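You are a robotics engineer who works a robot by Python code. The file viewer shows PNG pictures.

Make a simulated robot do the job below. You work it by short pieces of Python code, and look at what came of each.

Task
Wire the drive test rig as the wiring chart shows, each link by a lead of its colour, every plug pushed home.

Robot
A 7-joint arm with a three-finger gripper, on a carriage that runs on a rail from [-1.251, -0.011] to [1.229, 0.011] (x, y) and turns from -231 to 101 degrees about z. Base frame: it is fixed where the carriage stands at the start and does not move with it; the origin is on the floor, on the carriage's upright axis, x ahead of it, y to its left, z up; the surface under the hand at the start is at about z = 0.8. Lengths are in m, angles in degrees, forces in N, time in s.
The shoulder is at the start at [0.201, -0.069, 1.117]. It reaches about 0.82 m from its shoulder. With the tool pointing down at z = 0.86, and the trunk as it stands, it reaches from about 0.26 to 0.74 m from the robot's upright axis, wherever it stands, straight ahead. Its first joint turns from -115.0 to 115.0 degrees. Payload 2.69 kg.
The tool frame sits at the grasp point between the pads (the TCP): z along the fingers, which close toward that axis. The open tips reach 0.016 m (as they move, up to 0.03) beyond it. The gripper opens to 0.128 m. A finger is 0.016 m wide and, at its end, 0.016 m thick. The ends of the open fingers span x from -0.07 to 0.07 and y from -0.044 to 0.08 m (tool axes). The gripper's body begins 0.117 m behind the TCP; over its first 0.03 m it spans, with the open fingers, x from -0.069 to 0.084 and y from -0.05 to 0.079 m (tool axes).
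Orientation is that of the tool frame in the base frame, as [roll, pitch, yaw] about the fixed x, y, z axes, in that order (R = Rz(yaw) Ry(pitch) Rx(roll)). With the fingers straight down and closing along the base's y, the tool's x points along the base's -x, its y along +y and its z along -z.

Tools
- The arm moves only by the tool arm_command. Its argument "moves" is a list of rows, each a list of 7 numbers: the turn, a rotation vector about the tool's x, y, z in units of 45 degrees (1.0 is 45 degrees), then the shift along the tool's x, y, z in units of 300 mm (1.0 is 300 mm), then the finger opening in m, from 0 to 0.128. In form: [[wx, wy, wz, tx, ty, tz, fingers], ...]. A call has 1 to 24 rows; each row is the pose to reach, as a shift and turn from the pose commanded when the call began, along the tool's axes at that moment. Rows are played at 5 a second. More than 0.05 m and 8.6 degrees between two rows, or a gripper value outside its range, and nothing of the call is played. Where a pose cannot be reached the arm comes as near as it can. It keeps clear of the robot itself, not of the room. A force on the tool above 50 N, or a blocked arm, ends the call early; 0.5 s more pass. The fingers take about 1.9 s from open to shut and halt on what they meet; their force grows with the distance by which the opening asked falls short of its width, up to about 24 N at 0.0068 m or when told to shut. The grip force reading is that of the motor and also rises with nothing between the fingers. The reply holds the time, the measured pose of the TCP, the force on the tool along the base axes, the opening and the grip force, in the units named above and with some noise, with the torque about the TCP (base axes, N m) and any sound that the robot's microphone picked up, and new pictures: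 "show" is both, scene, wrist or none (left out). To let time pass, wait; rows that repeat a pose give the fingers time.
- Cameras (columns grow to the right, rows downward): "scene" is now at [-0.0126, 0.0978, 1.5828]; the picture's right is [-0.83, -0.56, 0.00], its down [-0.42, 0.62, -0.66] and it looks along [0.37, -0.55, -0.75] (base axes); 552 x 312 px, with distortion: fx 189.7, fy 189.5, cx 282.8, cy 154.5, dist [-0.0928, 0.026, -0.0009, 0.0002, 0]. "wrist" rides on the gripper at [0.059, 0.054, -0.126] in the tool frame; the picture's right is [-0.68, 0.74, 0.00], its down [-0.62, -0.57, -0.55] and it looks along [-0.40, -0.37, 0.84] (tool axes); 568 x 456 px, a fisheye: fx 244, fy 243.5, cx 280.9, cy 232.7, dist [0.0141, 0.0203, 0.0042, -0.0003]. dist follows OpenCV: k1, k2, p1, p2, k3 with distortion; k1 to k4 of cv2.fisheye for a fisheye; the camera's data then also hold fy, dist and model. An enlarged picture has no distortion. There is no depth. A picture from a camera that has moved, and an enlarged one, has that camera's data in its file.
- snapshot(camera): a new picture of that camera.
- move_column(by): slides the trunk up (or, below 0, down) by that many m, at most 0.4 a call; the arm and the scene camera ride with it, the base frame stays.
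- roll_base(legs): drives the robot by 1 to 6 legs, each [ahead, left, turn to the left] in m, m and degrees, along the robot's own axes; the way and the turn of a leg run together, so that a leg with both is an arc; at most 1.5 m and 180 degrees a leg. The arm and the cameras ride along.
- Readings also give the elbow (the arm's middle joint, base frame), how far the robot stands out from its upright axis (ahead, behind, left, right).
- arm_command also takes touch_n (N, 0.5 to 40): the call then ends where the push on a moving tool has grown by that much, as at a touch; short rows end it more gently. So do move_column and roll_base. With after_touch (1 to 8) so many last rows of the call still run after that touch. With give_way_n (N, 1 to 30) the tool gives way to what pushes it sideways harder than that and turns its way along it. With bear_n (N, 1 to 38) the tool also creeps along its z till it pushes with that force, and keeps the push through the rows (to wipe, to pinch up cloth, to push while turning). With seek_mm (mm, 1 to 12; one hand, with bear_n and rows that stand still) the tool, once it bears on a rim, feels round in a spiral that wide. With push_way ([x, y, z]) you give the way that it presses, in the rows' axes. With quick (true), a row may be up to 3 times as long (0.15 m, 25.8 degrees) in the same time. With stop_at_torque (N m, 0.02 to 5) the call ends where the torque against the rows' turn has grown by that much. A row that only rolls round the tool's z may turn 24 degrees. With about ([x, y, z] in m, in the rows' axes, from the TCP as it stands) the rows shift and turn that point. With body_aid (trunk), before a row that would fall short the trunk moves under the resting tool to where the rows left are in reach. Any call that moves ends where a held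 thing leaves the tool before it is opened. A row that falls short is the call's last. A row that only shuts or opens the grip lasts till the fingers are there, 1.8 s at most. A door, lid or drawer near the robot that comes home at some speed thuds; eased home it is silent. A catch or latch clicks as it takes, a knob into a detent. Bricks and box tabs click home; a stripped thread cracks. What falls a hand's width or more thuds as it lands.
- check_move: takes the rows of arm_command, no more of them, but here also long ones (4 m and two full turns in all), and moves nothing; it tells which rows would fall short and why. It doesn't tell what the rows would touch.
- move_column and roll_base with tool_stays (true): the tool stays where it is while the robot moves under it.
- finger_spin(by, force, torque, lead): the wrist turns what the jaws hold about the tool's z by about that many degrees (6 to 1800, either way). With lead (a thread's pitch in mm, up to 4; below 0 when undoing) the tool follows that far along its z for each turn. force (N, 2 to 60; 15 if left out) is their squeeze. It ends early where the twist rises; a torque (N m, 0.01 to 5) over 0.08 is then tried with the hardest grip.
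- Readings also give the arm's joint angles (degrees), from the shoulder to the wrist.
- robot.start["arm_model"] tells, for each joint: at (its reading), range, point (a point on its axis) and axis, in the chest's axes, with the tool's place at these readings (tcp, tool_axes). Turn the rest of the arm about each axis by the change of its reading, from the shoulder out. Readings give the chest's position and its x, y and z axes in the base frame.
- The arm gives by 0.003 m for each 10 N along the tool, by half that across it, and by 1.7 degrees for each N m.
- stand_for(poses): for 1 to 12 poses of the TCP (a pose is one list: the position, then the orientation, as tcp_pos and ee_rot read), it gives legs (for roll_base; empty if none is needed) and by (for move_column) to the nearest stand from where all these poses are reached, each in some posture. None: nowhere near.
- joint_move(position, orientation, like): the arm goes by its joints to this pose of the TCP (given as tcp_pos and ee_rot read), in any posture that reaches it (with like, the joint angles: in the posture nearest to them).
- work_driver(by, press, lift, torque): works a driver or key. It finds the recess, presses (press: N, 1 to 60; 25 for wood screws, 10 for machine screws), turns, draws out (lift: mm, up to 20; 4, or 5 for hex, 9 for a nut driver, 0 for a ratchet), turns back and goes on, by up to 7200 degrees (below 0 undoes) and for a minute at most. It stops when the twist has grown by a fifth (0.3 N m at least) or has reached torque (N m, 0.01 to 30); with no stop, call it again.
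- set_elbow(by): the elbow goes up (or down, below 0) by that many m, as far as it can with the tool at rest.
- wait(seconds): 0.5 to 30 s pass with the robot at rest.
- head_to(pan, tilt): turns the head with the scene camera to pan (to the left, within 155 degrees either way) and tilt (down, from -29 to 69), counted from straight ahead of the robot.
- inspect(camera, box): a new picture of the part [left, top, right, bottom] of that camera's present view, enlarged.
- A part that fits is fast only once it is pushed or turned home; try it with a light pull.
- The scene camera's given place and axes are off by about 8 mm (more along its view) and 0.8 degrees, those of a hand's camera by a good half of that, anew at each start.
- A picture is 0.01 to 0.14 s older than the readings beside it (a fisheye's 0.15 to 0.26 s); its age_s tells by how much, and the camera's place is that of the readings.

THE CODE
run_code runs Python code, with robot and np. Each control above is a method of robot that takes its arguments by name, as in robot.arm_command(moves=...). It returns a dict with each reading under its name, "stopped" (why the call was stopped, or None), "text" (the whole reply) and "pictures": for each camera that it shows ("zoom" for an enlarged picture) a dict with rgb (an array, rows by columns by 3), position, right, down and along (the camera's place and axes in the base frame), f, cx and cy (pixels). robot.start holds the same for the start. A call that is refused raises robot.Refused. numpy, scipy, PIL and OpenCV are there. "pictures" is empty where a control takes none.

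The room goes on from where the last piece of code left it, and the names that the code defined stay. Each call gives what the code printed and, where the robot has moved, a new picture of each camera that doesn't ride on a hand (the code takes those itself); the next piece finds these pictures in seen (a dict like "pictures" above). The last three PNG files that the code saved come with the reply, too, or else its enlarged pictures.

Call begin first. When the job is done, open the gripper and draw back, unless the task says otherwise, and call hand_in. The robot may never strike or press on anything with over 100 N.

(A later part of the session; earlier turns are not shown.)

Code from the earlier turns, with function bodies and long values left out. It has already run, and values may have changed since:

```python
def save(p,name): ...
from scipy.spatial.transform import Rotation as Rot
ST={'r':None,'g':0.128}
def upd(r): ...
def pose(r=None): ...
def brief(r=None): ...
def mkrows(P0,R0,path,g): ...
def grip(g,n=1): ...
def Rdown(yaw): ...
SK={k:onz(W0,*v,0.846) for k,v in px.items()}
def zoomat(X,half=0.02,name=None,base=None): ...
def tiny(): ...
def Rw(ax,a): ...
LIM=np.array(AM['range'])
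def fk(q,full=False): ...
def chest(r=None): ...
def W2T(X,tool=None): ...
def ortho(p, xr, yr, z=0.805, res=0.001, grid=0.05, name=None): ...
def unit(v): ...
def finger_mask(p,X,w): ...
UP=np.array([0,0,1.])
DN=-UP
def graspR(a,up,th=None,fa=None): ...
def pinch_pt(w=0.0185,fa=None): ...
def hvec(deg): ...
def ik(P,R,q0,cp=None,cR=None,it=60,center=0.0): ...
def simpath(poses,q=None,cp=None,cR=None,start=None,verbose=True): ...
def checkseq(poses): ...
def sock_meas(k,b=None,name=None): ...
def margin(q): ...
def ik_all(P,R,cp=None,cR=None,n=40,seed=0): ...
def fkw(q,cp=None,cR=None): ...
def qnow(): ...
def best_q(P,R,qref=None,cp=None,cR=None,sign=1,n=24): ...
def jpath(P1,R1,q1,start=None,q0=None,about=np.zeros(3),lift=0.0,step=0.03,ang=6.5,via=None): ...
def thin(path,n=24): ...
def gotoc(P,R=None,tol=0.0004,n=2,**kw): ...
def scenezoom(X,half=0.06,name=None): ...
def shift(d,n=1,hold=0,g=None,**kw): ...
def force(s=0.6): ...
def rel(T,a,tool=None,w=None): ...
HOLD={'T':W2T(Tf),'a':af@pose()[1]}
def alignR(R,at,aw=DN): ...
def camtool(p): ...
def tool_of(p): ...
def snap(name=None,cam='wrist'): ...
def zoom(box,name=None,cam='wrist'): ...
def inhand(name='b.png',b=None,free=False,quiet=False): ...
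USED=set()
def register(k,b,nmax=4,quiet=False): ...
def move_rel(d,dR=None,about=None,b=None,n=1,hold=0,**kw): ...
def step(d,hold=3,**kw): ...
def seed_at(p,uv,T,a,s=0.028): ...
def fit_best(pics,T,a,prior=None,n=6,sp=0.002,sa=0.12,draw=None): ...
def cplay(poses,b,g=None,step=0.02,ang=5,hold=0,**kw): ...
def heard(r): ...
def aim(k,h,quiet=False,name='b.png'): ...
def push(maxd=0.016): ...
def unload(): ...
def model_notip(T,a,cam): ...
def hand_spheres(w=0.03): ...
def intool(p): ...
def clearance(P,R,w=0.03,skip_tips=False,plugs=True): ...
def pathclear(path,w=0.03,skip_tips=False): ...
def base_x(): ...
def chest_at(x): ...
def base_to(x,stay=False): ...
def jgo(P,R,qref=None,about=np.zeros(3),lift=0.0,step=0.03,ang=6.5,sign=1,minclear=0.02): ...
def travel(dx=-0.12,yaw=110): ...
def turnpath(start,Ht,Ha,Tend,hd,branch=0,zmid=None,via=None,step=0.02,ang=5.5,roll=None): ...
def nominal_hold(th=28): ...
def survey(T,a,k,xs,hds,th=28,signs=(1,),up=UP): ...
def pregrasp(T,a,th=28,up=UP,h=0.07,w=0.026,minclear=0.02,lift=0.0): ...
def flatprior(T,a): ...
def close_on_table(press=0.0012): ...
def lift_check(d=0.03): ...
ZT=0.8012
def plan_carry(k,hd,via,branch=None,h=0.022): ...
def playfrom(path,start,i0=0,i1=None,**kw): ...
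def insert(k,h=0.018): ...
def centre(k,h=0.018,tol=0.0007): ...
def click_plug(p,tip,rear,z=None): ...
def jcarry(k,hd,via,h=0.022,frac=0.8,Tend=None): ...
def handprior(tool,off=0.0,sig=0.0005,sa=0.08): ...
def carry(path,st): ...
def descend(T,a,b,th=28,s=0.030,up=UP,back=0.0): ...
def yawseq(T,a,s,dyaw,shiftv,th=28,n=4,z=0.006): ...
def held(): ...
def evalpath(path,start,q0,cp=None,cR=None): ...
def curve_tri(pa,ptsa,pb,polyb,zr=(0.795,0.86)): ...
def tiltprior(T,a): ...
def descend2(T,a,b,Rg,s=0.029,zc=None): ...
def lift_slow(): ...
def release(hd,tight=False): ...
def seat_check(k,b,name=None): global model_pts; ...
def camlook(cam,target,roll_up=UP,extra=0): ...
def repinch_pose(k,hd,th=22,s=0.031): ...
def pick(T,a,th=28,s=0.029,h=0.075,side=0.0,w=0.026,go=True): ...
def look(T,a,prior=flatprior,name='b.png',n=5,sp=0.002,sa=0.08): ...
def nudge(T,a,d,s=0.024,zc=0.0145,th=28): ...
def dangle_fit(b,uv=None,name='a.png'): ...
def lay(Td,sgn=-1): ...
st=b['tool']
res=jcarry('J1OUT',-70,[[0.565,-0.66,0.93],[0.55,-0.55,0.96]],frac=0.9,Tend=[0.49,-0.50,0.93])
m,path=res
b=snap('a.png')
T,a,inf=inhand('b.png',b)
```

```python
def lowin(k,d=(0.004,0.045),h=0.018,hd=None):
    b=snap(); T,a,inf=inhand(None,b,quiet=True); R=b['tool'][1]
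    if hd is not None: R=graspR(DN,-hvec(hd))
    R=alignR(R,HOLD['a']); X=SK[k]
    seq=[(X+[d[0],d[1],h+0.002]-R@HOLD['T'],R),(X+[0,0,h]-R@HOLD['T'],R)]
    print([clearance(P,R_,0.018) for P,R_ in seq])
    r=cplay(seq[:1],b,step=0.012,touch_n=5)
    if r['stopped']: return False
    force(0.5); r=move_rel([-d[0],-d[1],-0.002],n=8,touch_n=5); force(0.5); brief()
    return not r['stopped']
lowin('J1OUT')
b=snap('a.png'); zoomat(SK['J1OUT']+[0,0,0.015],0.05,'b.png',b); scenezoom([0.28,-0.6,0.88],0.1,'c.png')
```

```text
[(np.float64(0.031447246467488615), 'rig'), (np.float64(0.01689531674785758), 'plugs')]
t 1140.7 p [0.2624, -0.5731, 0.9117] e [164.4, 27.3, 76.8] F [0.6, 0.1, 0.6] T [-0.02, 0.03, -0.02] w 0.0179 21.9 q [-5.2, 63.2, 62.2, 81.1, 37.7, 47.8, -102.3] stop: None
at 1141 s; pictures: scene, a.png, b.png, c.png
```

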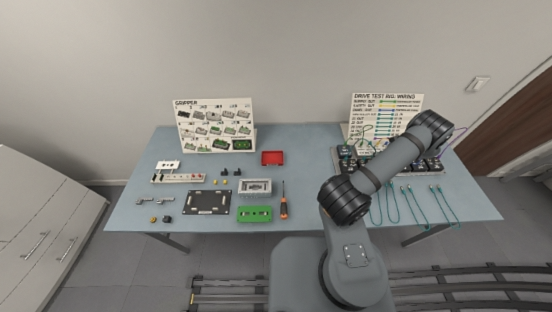

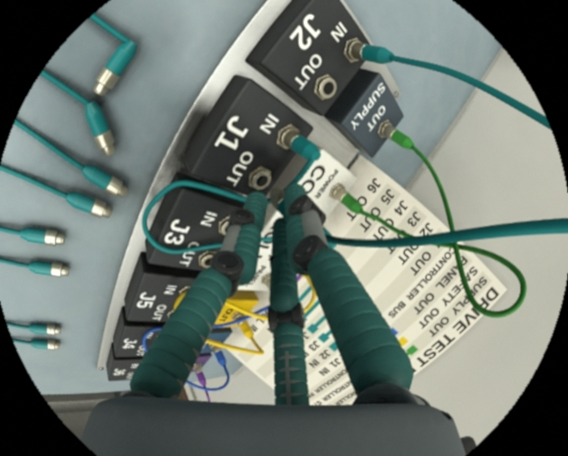

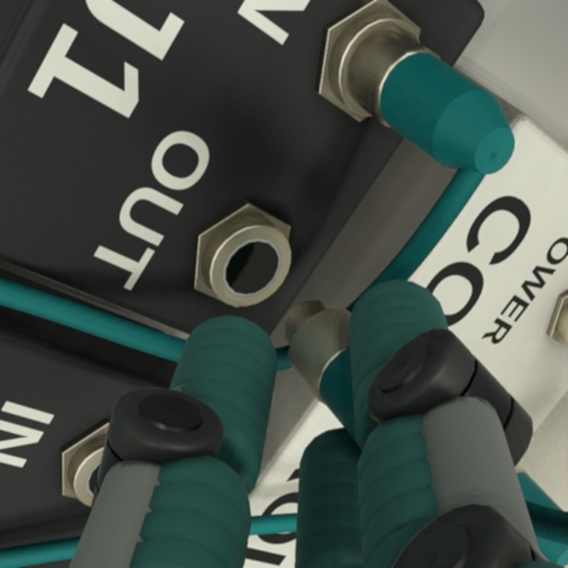

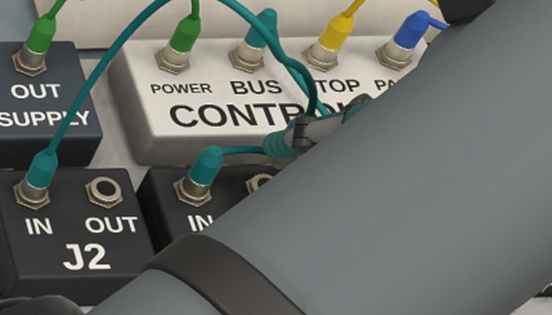

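```python
if insert('J1OUT'):
    release(-70); move_rel([0,0.03,0.05],n=3); b=snap('a.png'); seat_check('J1OUT',b,'c.png')
```

```text
pinch 28.5 mm from tip, axis offset (A,side,z) [-1.5 -0.1  1. ] mm, theta 32.1, side angle 2.4 {'n': 47, 'inl': 43, 'med': 0.045}
reg ['J1OUT', 'J2OUT'] d [-0.74  0.    0.01] res 0.5
tip error mm [0.75 0.04 2.39] tilt [0.8 1.5] {'n': 47, 'inl': 43, 'med': 0.045}
tip error mm [-0.29 -0.2   0.31] tilt [0.3 0.3] {'n': 47, 'inl': 44, 'med': 0.049}
touch stopped in row 7:  [0.3, -0.6, 1.1]
push [0.7, 1.1, 9.0] [-0.14, -0.13, 0.04] [] 
   10 [0.57, 0.95, 8.44] [-0.15, -0.11, 0.0] 0.0183 []
   12 [0.31, 1.11, 9.01] [-0.17, -0.07, -0.01] 0.0183 ['heard: snap']
   14 [-0.03, 1.5, 13.17] [-0.22, -0.13, 0.01] 0.0183 []
   16 [0.03, 3.07, 16.41] [-0.3, -0.15, 0.06] 0.0183 []
unloaded [-1.4  2.3 -0.9]
pull [-0.98, 2.52, -4.29]
t 1161.1 p [0.2457, -0.5205, 0.9522] e [164.8, 29.0, 77.0] F [-0.1, -1.0, -0.7] T [0.01, 0.01, 0.02] w 0.0341 0.1 q [-5.5, 71.4, 54.7, 87.7, 34.9, 52.5, -109.6] stop: None
J1OUT depth mm [ 0.   0.3 -6.4] tilt [-0.6 -1. ] {'n': 71, 'inl': 64, 'med': 0.024}
at 1162 s; pictures: scene, b.png, a.png, c.png
```

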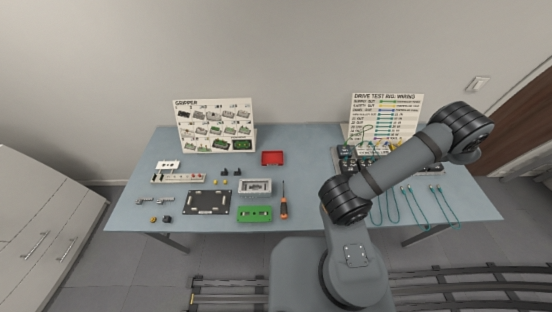

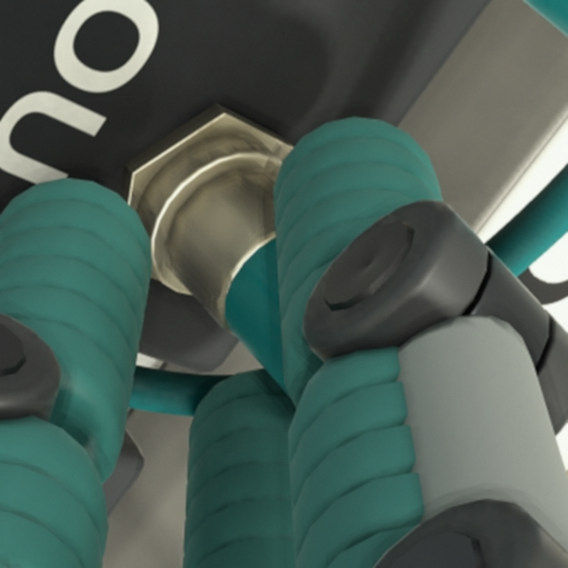

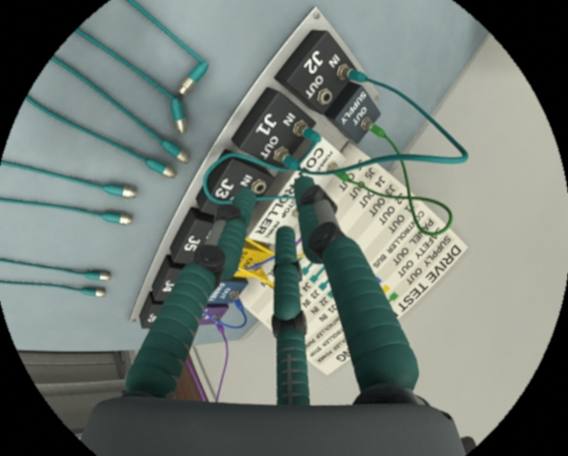

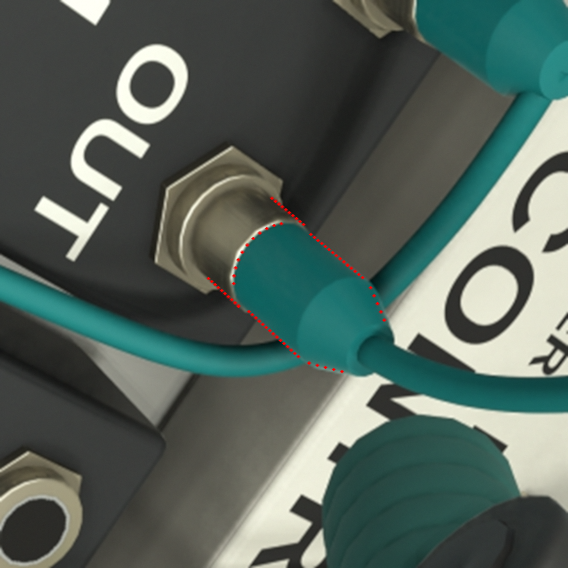

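```python
def topview(x,y=-0.50,z=1.05,xr=(-0.2,0.55)):
    grip(0.128)
    jgo([x,y,z],Rw([1,0,0],22)@Rdown(132)); force(0.6)
    b=snap('b.png'); ortho(b,xr,(-0.75,-0.2),z=0.806,res=0.0008,name='a.png'); brief(); return b
move_rel([0,0.04,0.04],n=2)
b=topview(0.30,-0.47,1.06)
```

```text
jgo n 12 q [   4.   31.   45.   71.  -43.   98. -105.] err 0.0001 margin 52 clear (np.float64(0.131), 'plugs', 11) ymin -0.47
t 1168.1 p [0.3005, -0.471, 1.0611] e [165.1, -16.0, 134.0] F [-0.8, 0.4, 1.0] T [0.0, 0.04, 0.0] w 0.1274 0.1 q [5.0, 29.8, 45.1, 71.5, -42.7, 98.0, -103.9] stop: None
at 1168 s; pictures: scene, b.png, a.png
```

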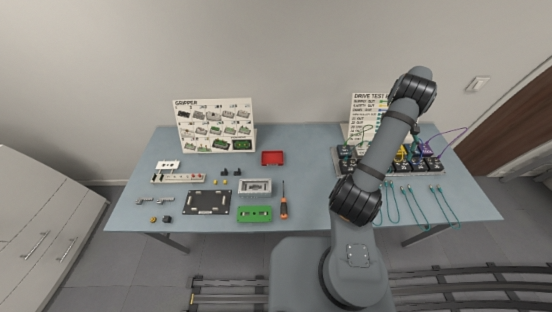

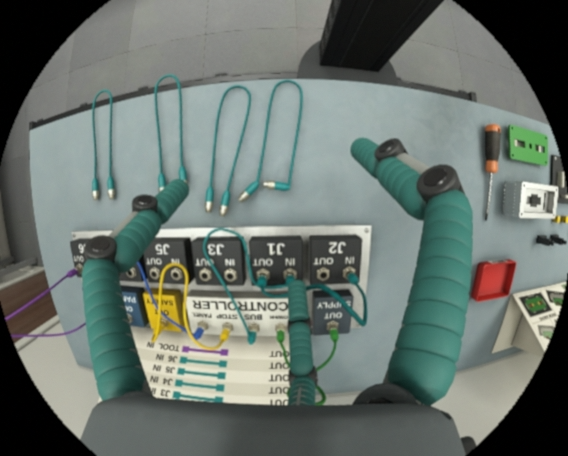

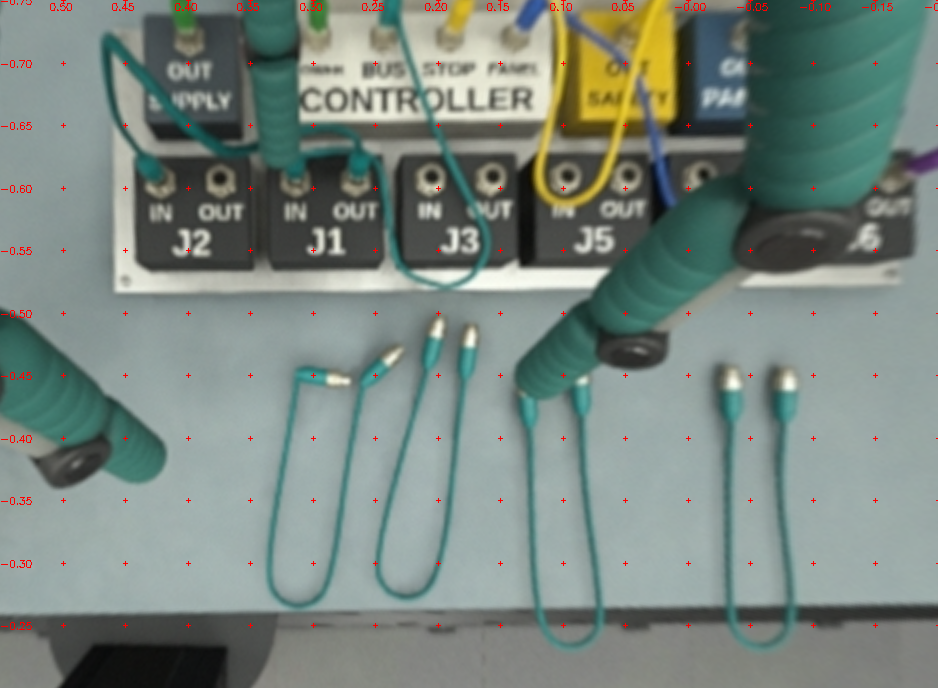

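```python
TA,aA,_=look(np.array([0.269,-0.445,ZT+0.0073]),unit([-1,0.12,0]),flatprior,name='a.png',n=6,sp=0.003)
TB,aB,_=look(np.array([0.229,-0.473,ZT+0.0073]),unit([-0.7,-0.7,0]),flatprior,name='b.png',n=6,sp=0.003)
survey(TA,aA,'J2OUT',[0.585,0.63,0.68],[-60,-70,-85])
```

```text
plug [ 0.2713 -0.4466  0.8058] [-0.9898  0.1418 -0.0133] {'n': 104, 'inl': 96, 'med': 0.051} moved [ 2.3 -1.6 -2.7]
plug [ 0.2303 -0.4736  0.8073] [-0.7261 -0.6875 -0.0093] {'n': 102, 'inl': 98, 'med': 0.038} moved [ 1.3 -0.6 -1.2]
0.585 1 [  12.  -15.   75.  115. -104.   70.   22.] 32 []
0.63 1 [  10.   -3.   75.  114. -115.   73.   21.] 33 []
0.68 1 [  15.   -1.   75.  112. -121.   73.   17.] 35 []
at 1168 s; pictures: a.png, b.png
```

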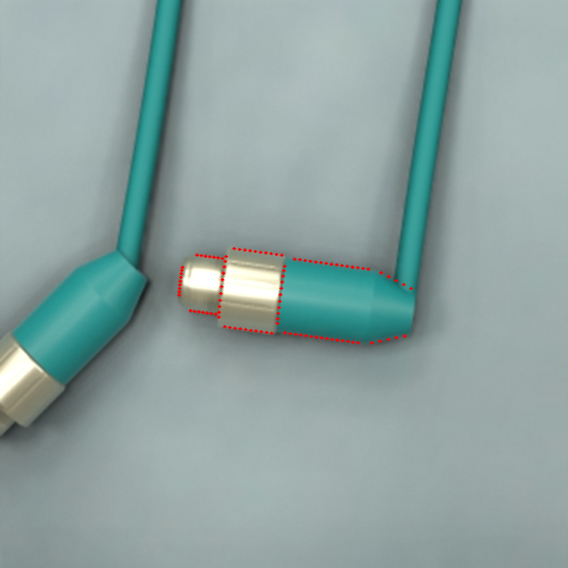

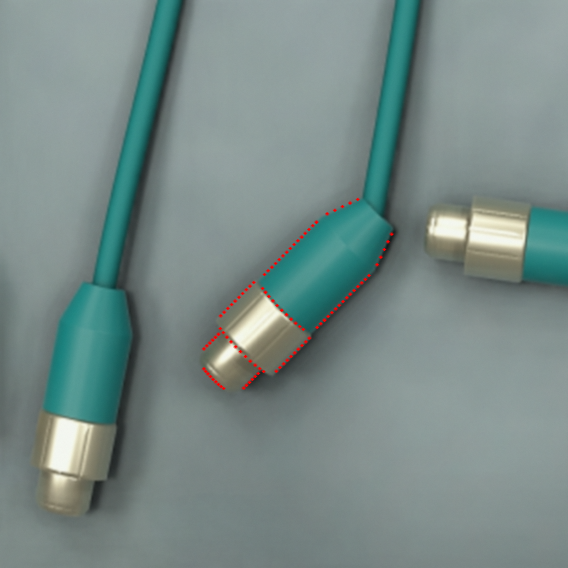

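```python
grip(0.026)
base_to(0.655)
TA[2]=ZT+0.0073; aA=unit([aA[0],aA[1],0])
Rg=graspR(aA,UP,28); Pg=TA-aA*0.029-Rg@pinch_pt(0.026); print(clearance(Pg,Rg,0.026,True))
b=pick(TA,aA,th=28,s=0.028)
if b is not None: save(b,'a.png')
```

```text
base [0.6551, 0.0049, -91.3] None
(np.float64(0.017378522372117147), 'table')
jgo n 14 q [ -19.   43.   73.  109. -129.   73.   11.] err 0.0 margin 35 clear (np.float64(0.068), 'rig', 13) ymin -0.472
plug [ 0.2705 -0.4451  0.8083] [-0.9894  0.1436  0.0201] {'n': 91, 'inl': 87, 'med': 0.022} moved [-0.9  1.5 -0.2]
touch: stopped in row 13: [0.6, -0.5, 1.7] pinch 30.8 mm from tip, axis offset (A,side,z) [-1.8 -0.1  1. ] mm, theta 28.9, side angle 0.1 {'n': 54, 'inl': 49, 'med': 0.025} pinch z 0.8105
closed 0.0183 17.4 [0.6, 0.9, 4.4]
t 1188.1 p [0.3141, -0.4524, 0.8539] e [-136.6, -49.9, 121.0] F [-0.5, -0.3, -0.5] T [0.01, 0.02, -0.01] w 0.0183 17.2 q [-17.6, 42.4, 83.8, 98.9, -130.2, 74.2, 12.2] stop: None
pinch 28.9 mm from tip, axis offset (A,side,z) [-1.3  0.   0.7] mm, theta 28.5, side angle 4.3 {'n': 47, 'inl': 40, 'med': 0.039}
at 1188 s; pictures: scene, b.png, a.png
```

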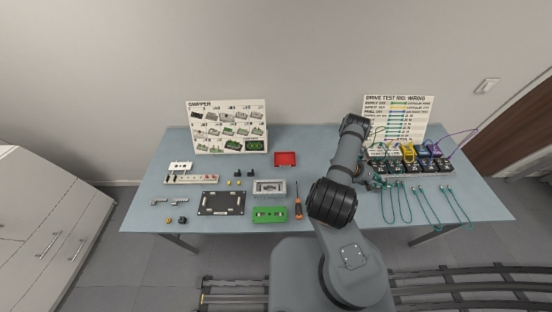

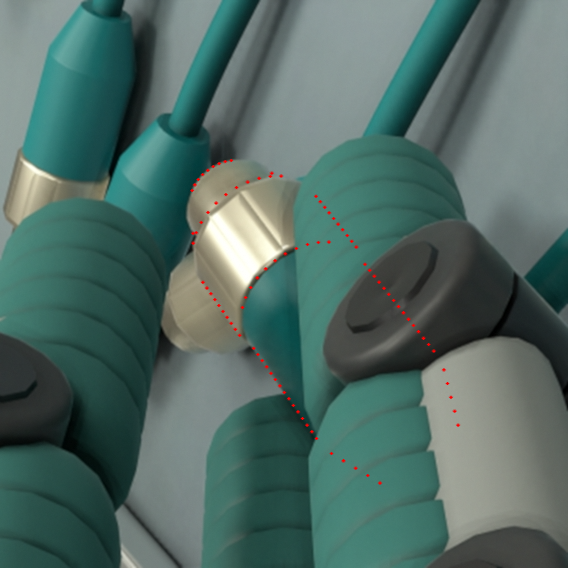

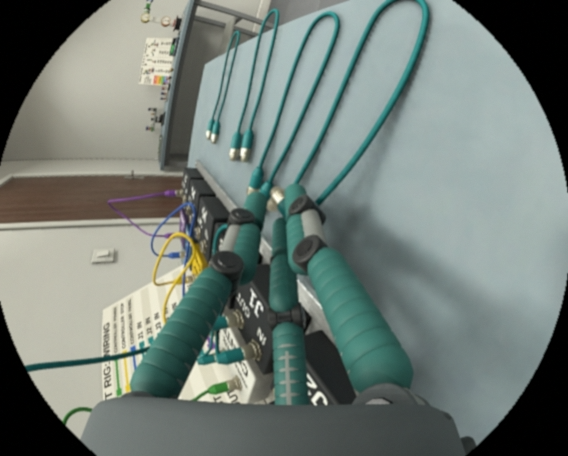

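```python
b=snap(); st=b['tool']
m,path=jcarry('J2OUT',-75,[[0.30,-0.45,0.90]],frac=0.9,Tend=[0.368,-0.53,0.895])
if m>12 and carry(path,st):
    b=snap('a.png'); T,a,inf=inhand('b.png',b); print(T,a); scenezoom([0.3,-0.5,0.85],0.22,'c.png')
```

```text
hd -75 margin -99 n 27 clear (np.float64(0.016), 'plugs', 4) [ 112. -135.  103.    2.  -34.  111.  -74.]
  plug axis [[-1.0, 0.3, 0.0], [-0.7, 0.7, -0.1], [-0.4, 0.9, -0.3], [0.0, 0.7, -0.7], [0.2, 0.3, -0.9], [0.0, -0.0, -1.0]]
at 1188 s; pictures: none, as the robot has not moved
```

```python
for hd in (-75,-60,-45,-30):
    R1=alignR(graspR(DN,-hvec(hd)),HOLD['a']); P1=np.array([0.368,-0.53,0.895])-R1@HOLD['T']
    print(hd,np.round(best_q(P1,R1)),np.round(best_q(P1,R1,qref=np.array([-5,63,62,81,38,48,-102.]))))
for br in (0,):
  for hd in (-75,-60,-45):
    path,ro=turnpath(st,HOLD['T'],HOLD['a'],[0.368,-0.53,0.895],hd,br,via=[[0.30,-0.44,0.91]])
    m,qs=evalpath(path,st,qnow()); print(hd,round(ro),m,pathclear(path,0.019)); print(np.round(np.array(qs)[::3]))
```

```text
-75 [ -18.   81.   52.  100.   49.   37. -111.] [ -19.   81.   52.   99.   48.   38. -110.]
-60 [ -17.   80.   57.   87.   31.   51. -114.] [ -10.   73.   54.   93.   35.   48. -116.]
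-45 [ -12.   75.   61.   76.   18.   64. -121.] [  -4.   65.   58.   85.   23.   58. -123.]
-30 [  -6.   66.   65.   66.    8.   76. -131.] [  -4.   64.   64.   68.    9.   74. -131.]
-75 -63 -3 (np.float64(0.037), 'table', 0)
[[ -18.   46.   79.  105. -134.   70.   19.]
 [ -19.   55.   63.  120. -145.   56.   37.]
 [ -17.   62.   50.  127. -156.   39.   55.]
 [ -34.   91.   46.  112. -164.    8.   77.]
 [ -52.  112.   53.   88. -146.  -21.   85.]
 [ -46.  109.   55.   84. -133.  -35.   90.]
 [ -37.  103.   58.   82. -125.  -46.  100.]
 [ -36.   99.   59.   81. -122.  -46.  106.]]
-60 -48 -9 (np.float64(0.038), 'table', 0)
[[ -18.   46.   78.  105. -133.   69.   18.]
 [ -18.   54.   61.  119. -142.   52.   33.]
 [ -14.   60.   47.  125. -148.   30.   48.]
 [ -20.   77.   42.  116. -164.    1.   77.]
 [ -32.   95.   49.   94. -143.  -28.   78.]
 [ -23.   89.   53.   89. -131.  -44.   84.]
 [ -16.   82.   57.   86. -123.  -53.   93.]]
-45 -33 -9 (np.float64(0.039), 'table', 0)
[[ -18.   45.   78.  106. -132.   69.   17.]
 [ -16.   53.   59.  119. -137.   48.   28.]
 [ -10.   56.   45.  124. -135.   23.   35.]
 [  10.   40.   36.  127. -119.    1.   33.]
 [  34.   13.   37.  124. -122.  -16.   56.]
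 [  40.   13.   44.  114. -118.  -36.   68.]
 [  38.   11.   49.  108. -113.  -41.   74.]]
at 1188 s; pictures: none, as the robot has not moved
```

```python
print(LIM.T)
def jfree(qlist,P1,R1,st):
    P0,R0=st; qs=np.array(qlist,float); d=np.abs(np.diff(qs,axis=0)).max(1); cum=np.r_[0,np.cumsum(d)]; cum/=cum[-1]
    p0,r0=fkw(qs[0]); p1,r1=fkw(qs[-1])
    e0=Rot.from_matrix(r0.T@R0).as_rotvec(); e1=Rot.from_matrix(r1.T@R1).as_rotvec()
    out=[]; last=st
    for t in np.linspace(0,1,301)[1:]:
        q=np.array([np.interp(t,cum,qs[:,i]) for i in range(7)]); p,r=fkw(q)
        R=r@Rot.from_rotvec(e0*(1-t)+e1*t).as_matrix(); P=p+(P0-p0)*(1-t)+(P1-p1)*t
        if t==1 or np.linalg.norm(P-last[0])>0.02 or np.degrees(Rot.from_matrix(last[1].T@R).magnitude())>5.5:
            out.append((P,R)); last=(P,R)
    return out
R1=alignR(graspR(DN,-hvec(-70)),HOLD['a']); P1=np.array([0.368,-0.52,0.90])-R1@HOLD['T']
q0=qnow(); q1=best_q(P1,R1,qref=np.array([-5,63,62,81,38,48,-102.]))
path=jfree([q0,q1],P1,R1,st)
print(np.round([P+R@HOLD['T'] for P,R in path[::2]],3)); m,qs=evalpath(path,st,q0); print(m,pathclear(path,0.019)); print(np.round(np.array(qs)[::3]))
```

```text
[[-112. -135.  -18.    2. -164. -164. -172.]
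 [ 112.  135.  155.  147.  164.  164.  172.]]
[[ 0.267 -0.42   0.839]
 [ 0.272 -0.369  0.845]
 [ 0.288 -0.322  0.847]
 [ 0.317 -0.28   0.846]
 [ 0.355 -0.252  0.843]
 [ 0.396 -0.239  0.837]
 [ 0.437 -0.244  0.83 ]
 [ 0.473 -0.267  0.824]
 [ 0.496 -0.305  0.821]
 [ 0.503 -0.352  0.824]
 [ 0.493 -0.401  0.832]
 [ 0.472 -0.442  0.844]
 [ 0.441 -0.477  0.861]
 [ 0.404 -0.504  0.881]
 [ 0.368 -0.52   0.9  ]]
30 (np.float64(0.024), 'table', 15)
[[ -17.   42.   83.   99. -126.   74.    9.]
 [ -14.   42.   80.  100. -110.   71.   -1.]
 [ -11.   43.   77.  102.  -92.   66.  -11.]
 [  -8.   43.   73.  104.  -73.   61.  -23.]
 [  -5.   44.   68.  106.  -52.   54.  -36.]
 [  -3.   47.   64.  108.  -30.   48.  -52.]
 [  -2.   51.   59.  109.   -7.   43.  -70.]
 [  -3.   57.   55.  109.   14.   40.  -88.]
 [  -7.   65.   52.  107.   30.   40. -103.]
 [ -10.   73.   51.  104.   43.   40. -114.]]
at 1188 s; pictures: none, as the robot has not moved
```

```python
def jwrist(k,hd,via,Tend,dip=0,qref=None,frac=1.0,verbose=True):
    st=ST['b']['tool']; P0,R0=st; Ht,Ha=HOLD['T'],HOLD['a']
    R1=alignR(graspR(DN,-hvec(hd)),Ha); Tend=np.array(Tend,float); P1=Tend-R1@Ht
    q0=qnow(); q1=best_q(P1,R1,qref=qref); cp,cR=chest()
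    pts=np.array([P0+R0@Ht]+[np.array(v,float) for v in via]+[Tend]); cum=np.r_[0,np.cumsum(np.linalg.norm(np.diff(pts,axis=0),axis=1))]; cum/=cum[-1]
    p0,r0=fkw(q0,cp,cR); p1,r1=fkw(q1,cp,cR)
    e0=Rot.from_matrix(r0.T@R0).as_rotvec(); e1=Rot.from_matrix(r1.T@R1).as_rotvec()
    out=[]; last=st; qq=[]
    for t in np.linspace(0,1,151)[1:]:
        s=min(1,t/frac); q=q0+(q1-q0)*s; q[5]-=dip*np.sin(np.pi*s)
        T=np.array([np.interp(t,cum,pts[:,i]) for i in range(3)])
        for it in range(15):
            p,r,axs,jp=fk(q,True); tip=p+r@Ht; e=cR.T@(T-(P0-p0)*(1-t)-cp)-tip
            if np.linalg.norm(e)<1e-4: break
            J=np.cross(axs[:4],tip-jp[:4]).T; q[:4]+=np.degrees(J.T@np.linalg.solve(J@J.T+1e-5*np.eye(3),e))
        R=cR@fk(q)[1]@Rot.from_rotvec(e0*(1-s)+e1*s).as_matrix()
        if t==1: R=R1
        P=T-R@Ht
        if t==1 or np.linalg.norm(P-last[0])>0.018 or np.degrees(Rot.from_matrix(last[1].T@R).magnitude())>5.0:
            out.append((P,R)); last=(P,R); qq.append(q.copy())
    m,qs=evalpath(out,st,q0)
    if verbose:
        print('hd',hd,'dip',dip,'margin',m,'n',len(out),'clear',pathclear(out,0.019),np.round(qs[-1]))
        print('  plug axis',[np.round(R@Ha,1).tolist() for P,R in thin(out,6)])
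    return m,out
QP=np.array([-5,63,62,81,38,48,-102.])
for dip in (0,15,25):
    for via in ([[0.30,-0.41,0.89],[0.37,-0.42,0.91]],[[0.31,-0.37,0.89],[0.40,-0.38,0.90]]):
        m,path=jwrist('J2OUT',-70,via,[0.368,-0.52,0.90],dip=dip,qref=QP)
```

```text
hd -70 dip 0 margin 26 n 22 clear (np.float64(0.039), 'table', 0) [  -4.   67.   48.  108.   53.   37. -121.]
  plug axis [[-1.0, 0.3, 0.0], [-0.8, 0.6, -0.2], [-0.6, 0.7, -0.5], [-0.3, 0.6, -0.8], [-0.1, 0.3, -0.9], [-0.0, 0.0, -1.0]]
hd -70 dip 0 margin 27 n 23 clear (np.float64(0.037), 'table', 0) [  -6.   69.   48.  107.   52.   37. -120.]
  plug axis [[-1.0, 0.3, 0.0], [-0.8, 0.6, -0.1], [-0.5, 0.7, -0.5], [-0.2, 0.6, -0.8], [-0.0, 0.3, -1.0], [-0.0, 0.0, -1.0]]
hd -70 dip 15 margin 15 n 21 clear (np.float64(0.04), 'table', 0) [   4.   57.   46.  115.   61.   34. -127.]
  plug axis [[-1.0, 0.3, -0.0], [-0.8, 0.5, -0.3], [-0.6, 0.5, -0.6], [-0.4, 0.4, -0.8], [-0.2, 0.3, -1.0], [-0.0, 0.0, -1.0]]
hd -70 dip 15 margin 16 n 22 clear (np.float64(0.038), 'table', 0) [   2.   59.   46.  113.   59.   35. -126.]
  plug axis [[-1.0, 0.3, -0.0], [-0.8, 0.5, -0.3], [-0.6, 0.6, -0.5], [-0.3, 0.5, -0.8], [-0.1, 0.3, -1.0], [-0.0, 0.0, -1.0]]
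hd -70 dip 25 margin 6 n 21 clear (np.float64(0.039), 'table', 0) [  16.   41.   44.  121.   73.   32. -136.]
  plug axis [[-1.0, 0.3, -0.0], [-0.8, 0.4, -0.3], [-0.6, 0.4, -0.6], [-0.4, 0.4, -0.8], [-0.2, 0.2, -1.0], [-0.0, 0.0, -1.0]]
hd -70 dip 25 margin 6 n 22 clear (np.float64(0.037), 'table', 0) [  11.   48.   45.  119.   68.   33. -132.]
  plug axis [[-1.0, 0.3, -0.0], [-0.8, 0.5, -0.3], [-0.6, 0.5, -0.6], [-0.3, 0.4, -0.9], [-0.1, 0.2, -1.0], [-0.0, 0.0, -1.0]]
at 1188 s; pictures: none, as the robot has not moved
```

```python
b=snap(); st=b['tool']
m,path=jwrist('J2OUT',-70,[[0.30,-0.41,0.89],[0.37,-0.42,0.91]],[0.368,-0.52,0.90],dip=0,qref=QP)
if m>12 and carry(path,st):
    b=snap('a.png'); T,a,inf=inhand('b.png',b); print(T,a); scenezoom([0.3,-0.5,0.85],0.22,'c.png')
```

```text
hd -70 dip 0 margin 26 n 22 clear (np.float64(0.039), 'table', 0) [  -4.   67.   48.  108.   53.   37. -121.]
  plug axis [[-1.0, 0.3, 0.0], [-0.8, 0.6, -0.2], [-0.6, 0.7, -0.5], [-0.3, 0.6, -0.8], [-0.1, 0.3, -0.9], [-0.0, 0.0, -1.0]]
t 1194.6 p [0.3619, -0.5001, 0.9477] e [168.3, 26.5, 78.3] F [-0.3, 0.3, -0.9] T [-0.01, 0.01, -0.01] w 0.0183 17.6 q [-3.4, 66.3, 47.7, 108.4, 51.6, 37.6, -120.1] stop: None
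pinch 28.4 mm from tip, axis offset (A,side,z) [-1.2  0.1  0.7] mm, theta 29.6, side angle 3.6 {'n': 48, 'inl': 48, 'med': 0.014}
[ 0.3671 -0.5193  0.9042] [-0.008   0.0171 -0.9998]
at 1195 s; pictures: scene, a.png, b.png, c.png
```

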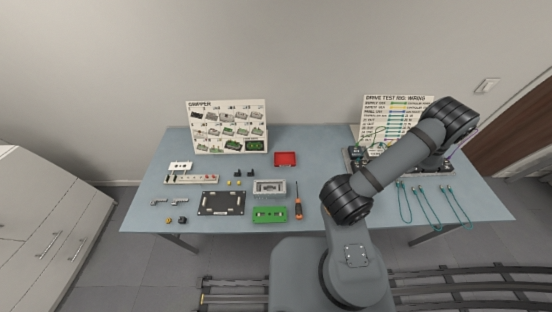

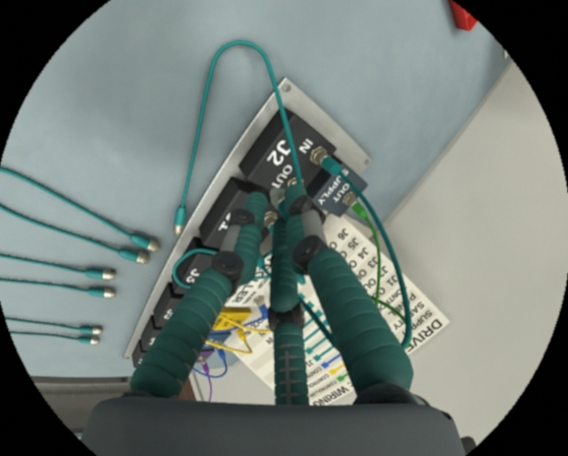

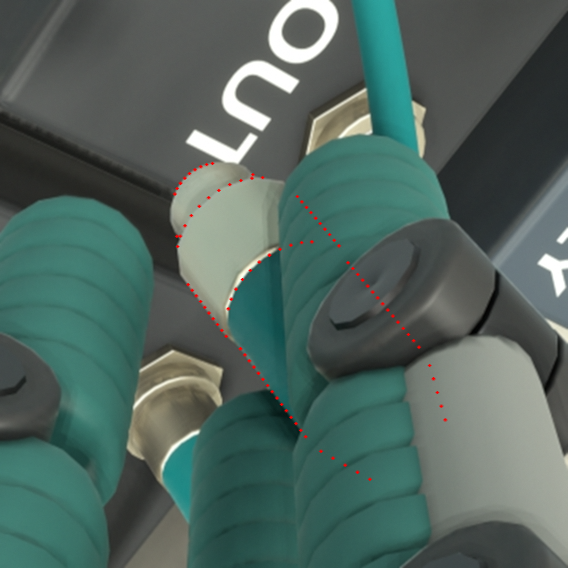

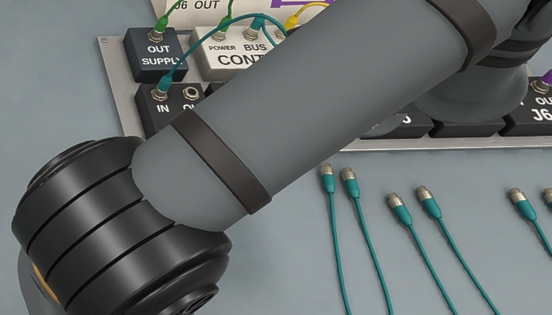

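```python
lowin('J2OUT',d=(0.0,0.04),hd=-75)
b=snap('a.png'); zoomat(SK['J2OUT']+[0,0,0.015],0.05,'b.png',b)
```

```text
[(np.float64(0.03171777358029702), 'rig'), (np.float64(0.016078453680557287), 'plugs')]
t 1200.0 p [0.3644, -0.5723, 0.9106] e [167.7, 27.6, 72.9] F [-0.3, 0.9, -0.3] T [0.04, -0.02, -0.01] w 0.0183 17.5 q [-6.4, 60.5, 57.4, 97.5, 61.4, 33.0, -113.6] stop: None
at 1200 s; pictures: scene, a.png, b.png
```

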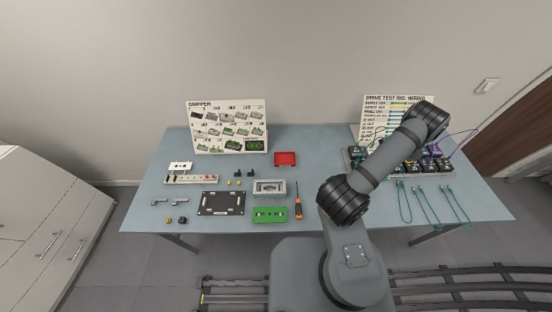

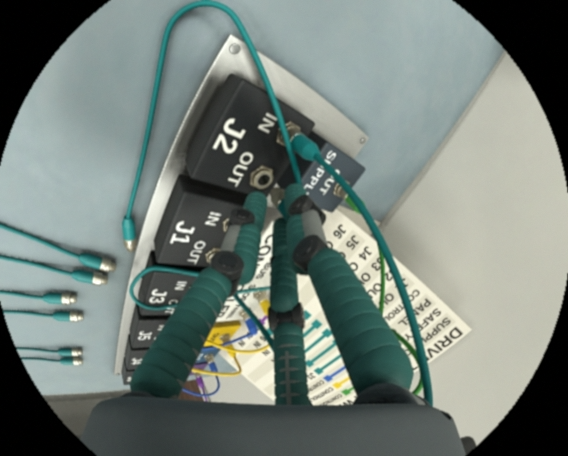

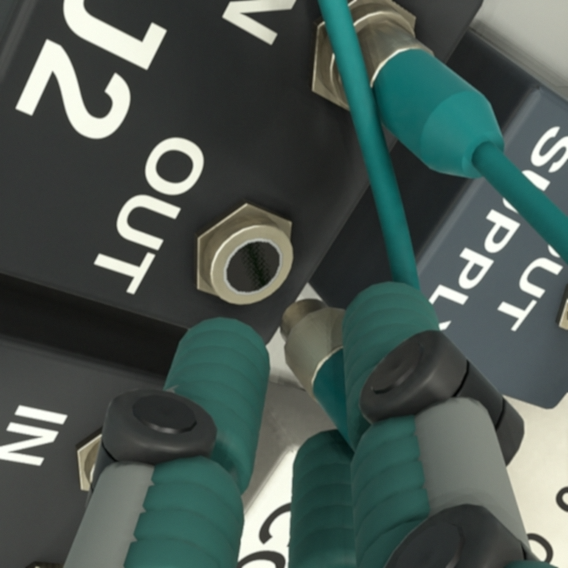

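```python
if insert('J2OUT'):
    release(-75); move_rel([0,0.03,0.05],n=3); b=snap('a.png'); seat_check('J2OUT',b,'c.png')
```

```text
pinch 28.5 mm from tip, axis offset (A,side,z) [-1.4  0.1  0.8] mm, theta 29.7, side angle 3.4 {'n': 47, 'inl': 43, 'med': 0.033}
reg ['J2OUT'] d [-1.12  0.26  0.21] res 0.7
tip error mm [ 0.79 -1.27  0.53] tilt [-0.6 -0.1] {'n': 47, 'inl': 43, 'med': 0.033}
tip error mm [ 0.73 -0.37  0.11] tilt [-0.4 -0.1] {'n': 47, 'inl': 43, 'med': 0.035}
tip error mm [-0.16  1.23  1.16] tilt [-0.5  0. ] {'n': 47, 'inl': 44, 'med': 0.022}
tip error mm [-0.93 -0.31 -0.93] tilt [-0.5 -0.1] {'n': 47, 'inl': 44, 'med': 0.016}
tip error mm [ 0.13 -0.84 -0.51] tilt [-0.5  0. ] {'n': 47, 'inl': 44, 'med': 0.024}
not centred
at 1206 s; pictures: scene, b.png
```

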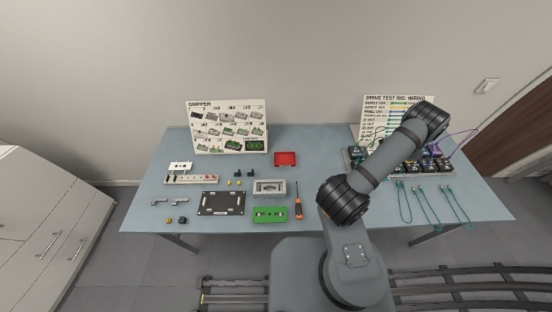

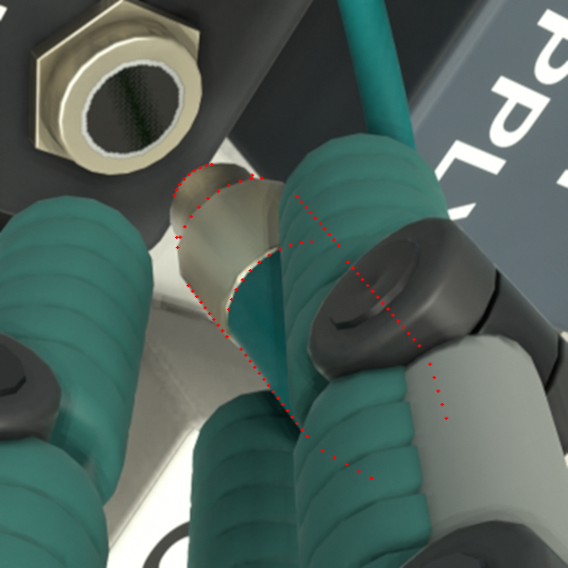

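```python
def centre_avg(k,h=0.018,n=5,tol=0.0006):
    for rnd in range(3):
        es=[]
        for i in range(n):
            e,a,X,T=aim(k,h,quiet=True); es.append(e)
            if i<n-1: tiny(); force(0.5)
        e=np.mean(es,0); print('mean err',np.round(-e*1e3,2),'sd',np.round(np.std(es,0)*1e3,2))
        tilt=np.degrees(np.linalg.norm(a[:2]))
        if tilt<1.6 and np.linalg.norm(e[:2])<0.002 and abs(e[2])<0.003: return -e
        move_rel(e,alignR(np.eye(3),a) if tilt>1.1 else None,HOLD['T'],n=2); force(0.5)
    return None
e=centre_avg('J2OUT'); print(e)
```

```text
tip error mm [ 0.11 -0.94 -0.59] tilt [-0.6  0.1] {'n': 46, 'inl': 43, 'med': 0.026}
tip error mm [ 0.09 -0.92 -0.58] tilt [-0.6  0.1] {'n': 46, 'inl': 43, 'med': 0.028}
tip error mm [ 0.09 -0.92 -0.56] tilt [-0.6  0.1] {'n': 46, 'inl': 43, 'med': 0.029}
tip error mm [ 0.08 -0.92 -0.59] tilt [-0.6  0.1] {'n': 46, 'inl': 43, 'med': 0.028}
tip error mm [ 0.08 -0.92 -0.57] tilt [-0.6  0.1] {'n': 46, 'inl': 43, 'med': 0.024}
mean err [ 0.09 -0.92 -0.58] sd [0.01 0.01 0.01]
[ 0.0001 -0.0009 -0.0006]
at 1208 s; pictures: scene, t.png, b.png
```

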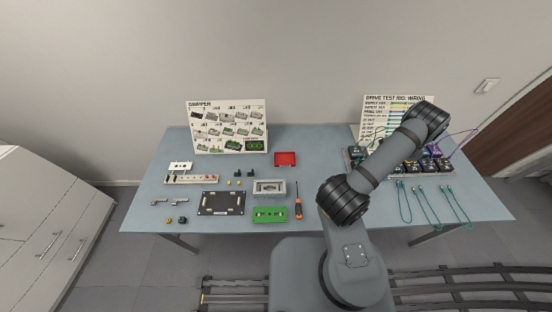

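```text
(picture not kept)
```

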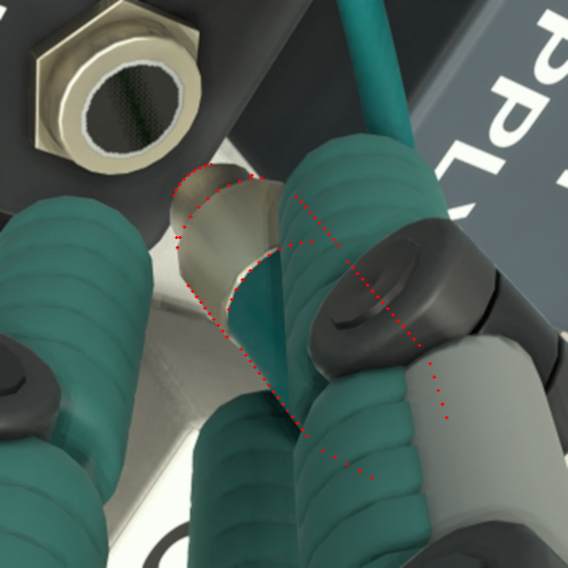

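```python
def wiggle(d=(0,0,0.004)):
    P0,R0=pose(); path=[(P0+np.array(d),R0),(P0,R0),(P0,R0)]
    upd(robot.arm_command(moves=mkrows(P0,R0,path,ST['g']))); force(0.5)
def centre_avg(k,h=0.018,n=5):
    for rnd in range(3):
        es=[]
        for i in range(n):
            e,a,X,T=aim(k,h,quiet=True); es.append(e)
            tilt=np.degrees(np.linalg.norm(a[:2]))
            if i==0 and (tilt>1.6 or np.linalg.norm(e[:2])>0.0025 or abs(e[2])>0.004): break
            if i<n-1: wiggle()
        e=np.mean(es,0); print('mean err',np.round(-e*1e3,2),'sd',np.round(np.std(es,0)*1e3,2))
        if len(es)==n and tilt<1.6 and np.linalg.norm(e[:2])<0.002 and abs(e[2])<0.003: return -e
        move_rel(e,alignR(np.eye(3),a) if tilt>1.1 else None,HOLD['T'],n=2); force(0.5)
    return None
e=centre_avg('J2OUT'); print(e)
```

```text
tip error mm [ 0.07 -0.92 -0.59] tilt [-0.7  0.1] {'n': 46, 'inl': 43, 'med': 0.025}
tip error mm [ 0.08 -0.71 -0.57] tilt [-0.7  0.1] {'n': 46, 'inl': 43, 'med': 0.023}
tip error mm [ 0.21 -0.59 -0.87] tilt [-0.7  0.1] {'n': 46, 'inl': 43, 'med': 0.022}
tip error mm [ 0.22 -0.56 -0.5 ] tilt [-0.7  0.1] {'n': 46, 'inl': 43, 'med': 0.028}
tip error mm [ 0.21 -0.49 -0.7 ] tilt [-0.7  0.1] {'n': 46, 'inl': 43, 'med': 0.026}
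mean err [ 0.16 -0.65 -0.65] sd [0.07 0.15 0.13]
[ 0.0002 -0.0007 -0.0006]
at 1212 s; pictures: scene, b.png
```

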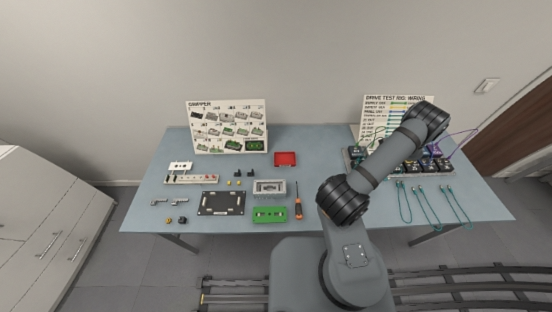

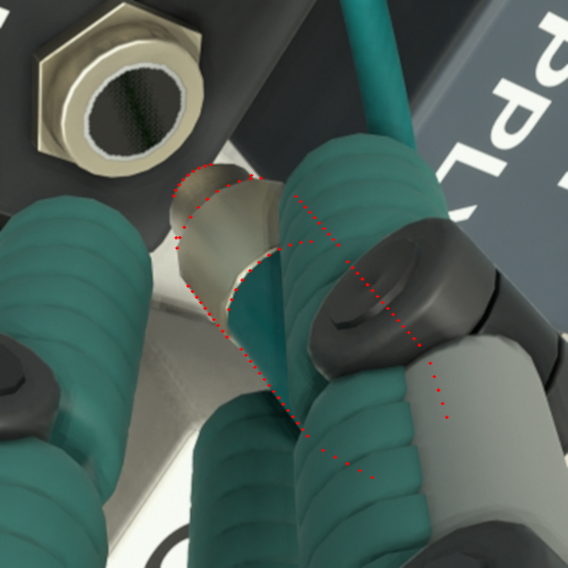

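```python
def insert2(k,h=0.018,e=None):
    if e is None:
        e=centre(k,h,tol=0.001)
        if e is None: e=centre_avg(k,h,n=3)
    if e is None: print('not centred'); return False
    move_rel([-e[0],-e[1],-(h+e[2]-0.003)],n=4,touch_n=5.0)
    if ST['r']['stopped']: print('early touch'); brief(); return False
    r=move_rel([0,0,-0.008],n=11,touch_n=4.0); print('touch',(r['stopped'] or '')[:18],r['force'])
    ok,r=push()
    if not ok: print('NO SNAP'); unload(); b=snap(); zoomat(SK[k]+[0,0,0.012],0.028,'b.png',b); return False
    unload(); r=move_rel([0,0,0.0018],hold=3); print('pull',r.get('mean force'))
    r=move_rel([0,0,-0.0065],n=4,hold=3); print('press again',r.get('mean force'),heard(r)); unload()
    b=snap(); zoomat(SK[k]+[0,0,0.012],0.028,'b.png',b); USED.add(k)
    return True
if insert2('J2OUT',e=e):
    release(-75); move_rel([0,0.03,0.05],n=3); b=snap('a.png'); seat_check('J2OUT',b,'c.png')
```

```text
touch stopped in row 11: [-0.4, 0.5, 1.0]
push [1.5, 0.3, 10.3] [-0.23, -0.12, 0.02] [] 
   10 [1.38, 0.51, 8.92] [-0.18, -0.11, -0.01] 0.0183 ['heard: snap']
   12 [1.21, 0.51, 10.22] [-0.2, -0.13, 0.03] 0.0183 []
   14 [1.35, 0.43, 14.14] [-0.29, -0.15, 0.04] 0.0183 []
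unloaded [ 0.1 -0.4 -0.1]
pull [-0.45, -0.07, -5.24]
press again [1.43, 1.78, 9.05] []
unloaded [ 1.  -0.7 -0.1]
t 1234.8 p [0.3473, -0.5168, 0.9553] e [167.6, 27.5, 72.8] F [-0.3, 0.1, -0.4] T [0.0, 0.0, 0.01] w 0.034 0.1 q [-5.2, 67.4, 48.1, 105.3, 53.0, 37.5, -115.0] stop: None
J2OUT depth mm [ 0.2  0.3 -4.6] tilt [ 0.1 -1.1] {'n': 68, 'inl': 53, 'med': 0.091}
at 1236 s; pictures: scene, b.png, a.png, c.png
```

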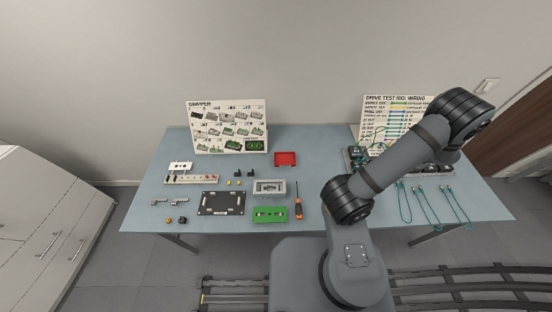

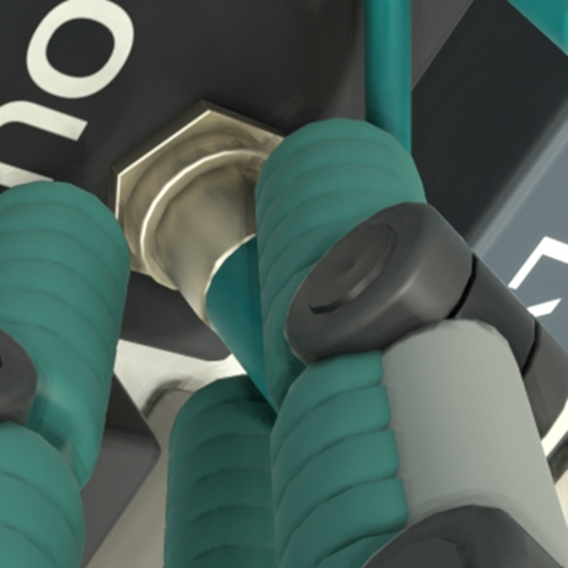

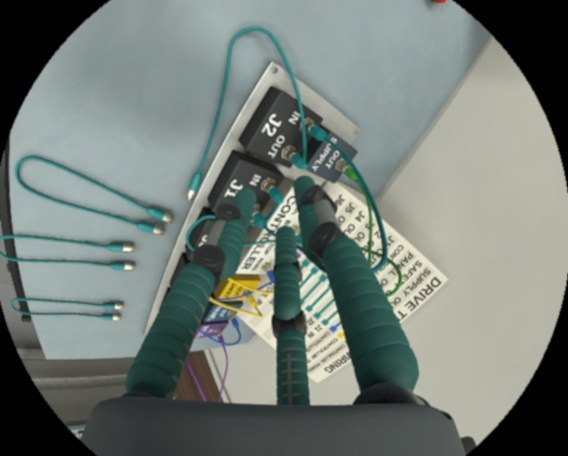

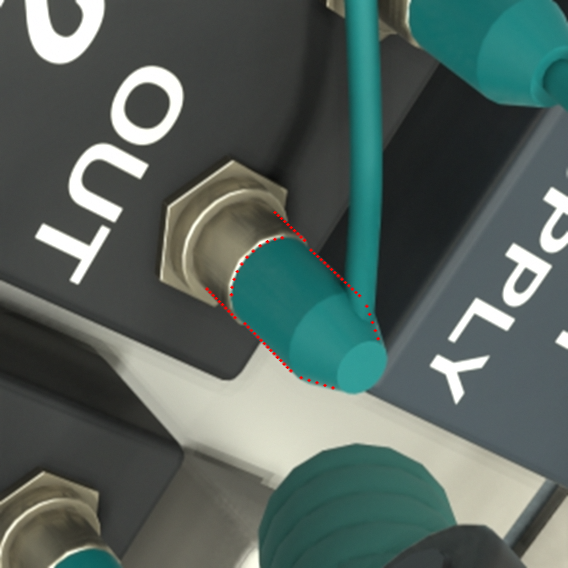

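```python
T,a=click_plug(b,(191,200),(200,174)); T,a,b=look(T,a,flatprior,n=6,sp=0.003)
for th in (28,34,40):
    Rg=graspR(unit([a[0],a[1],0]),UP,th); Pg=T-a*0.029-Rg@pinch_pt(0.026); 
    S=hand_spheres(0.026); print(th,clearance(Pg+UP*0.003,Rg,0.026,True))
ortho(b,(0.1,0.6),(-0.65,-0.3),z=0.806,res=0.0006,name='a.png');
```

```text
plug [ 0.2377 -0.5101  0.8085] [-0.9998  0.0176 -0.0029] {'n': 63, 'inl': 47, 'med': 0.081} moved [-0.4  2.1  0. ]
28 (np.float64(-0.009992824390430134), 'rig')
34 (np.float64(-0.009881316418023586), 'rig')
40 (np.float64(-0.005537393055283022), 'rig')
at 1236 s; pictures: b.png, a.png
```

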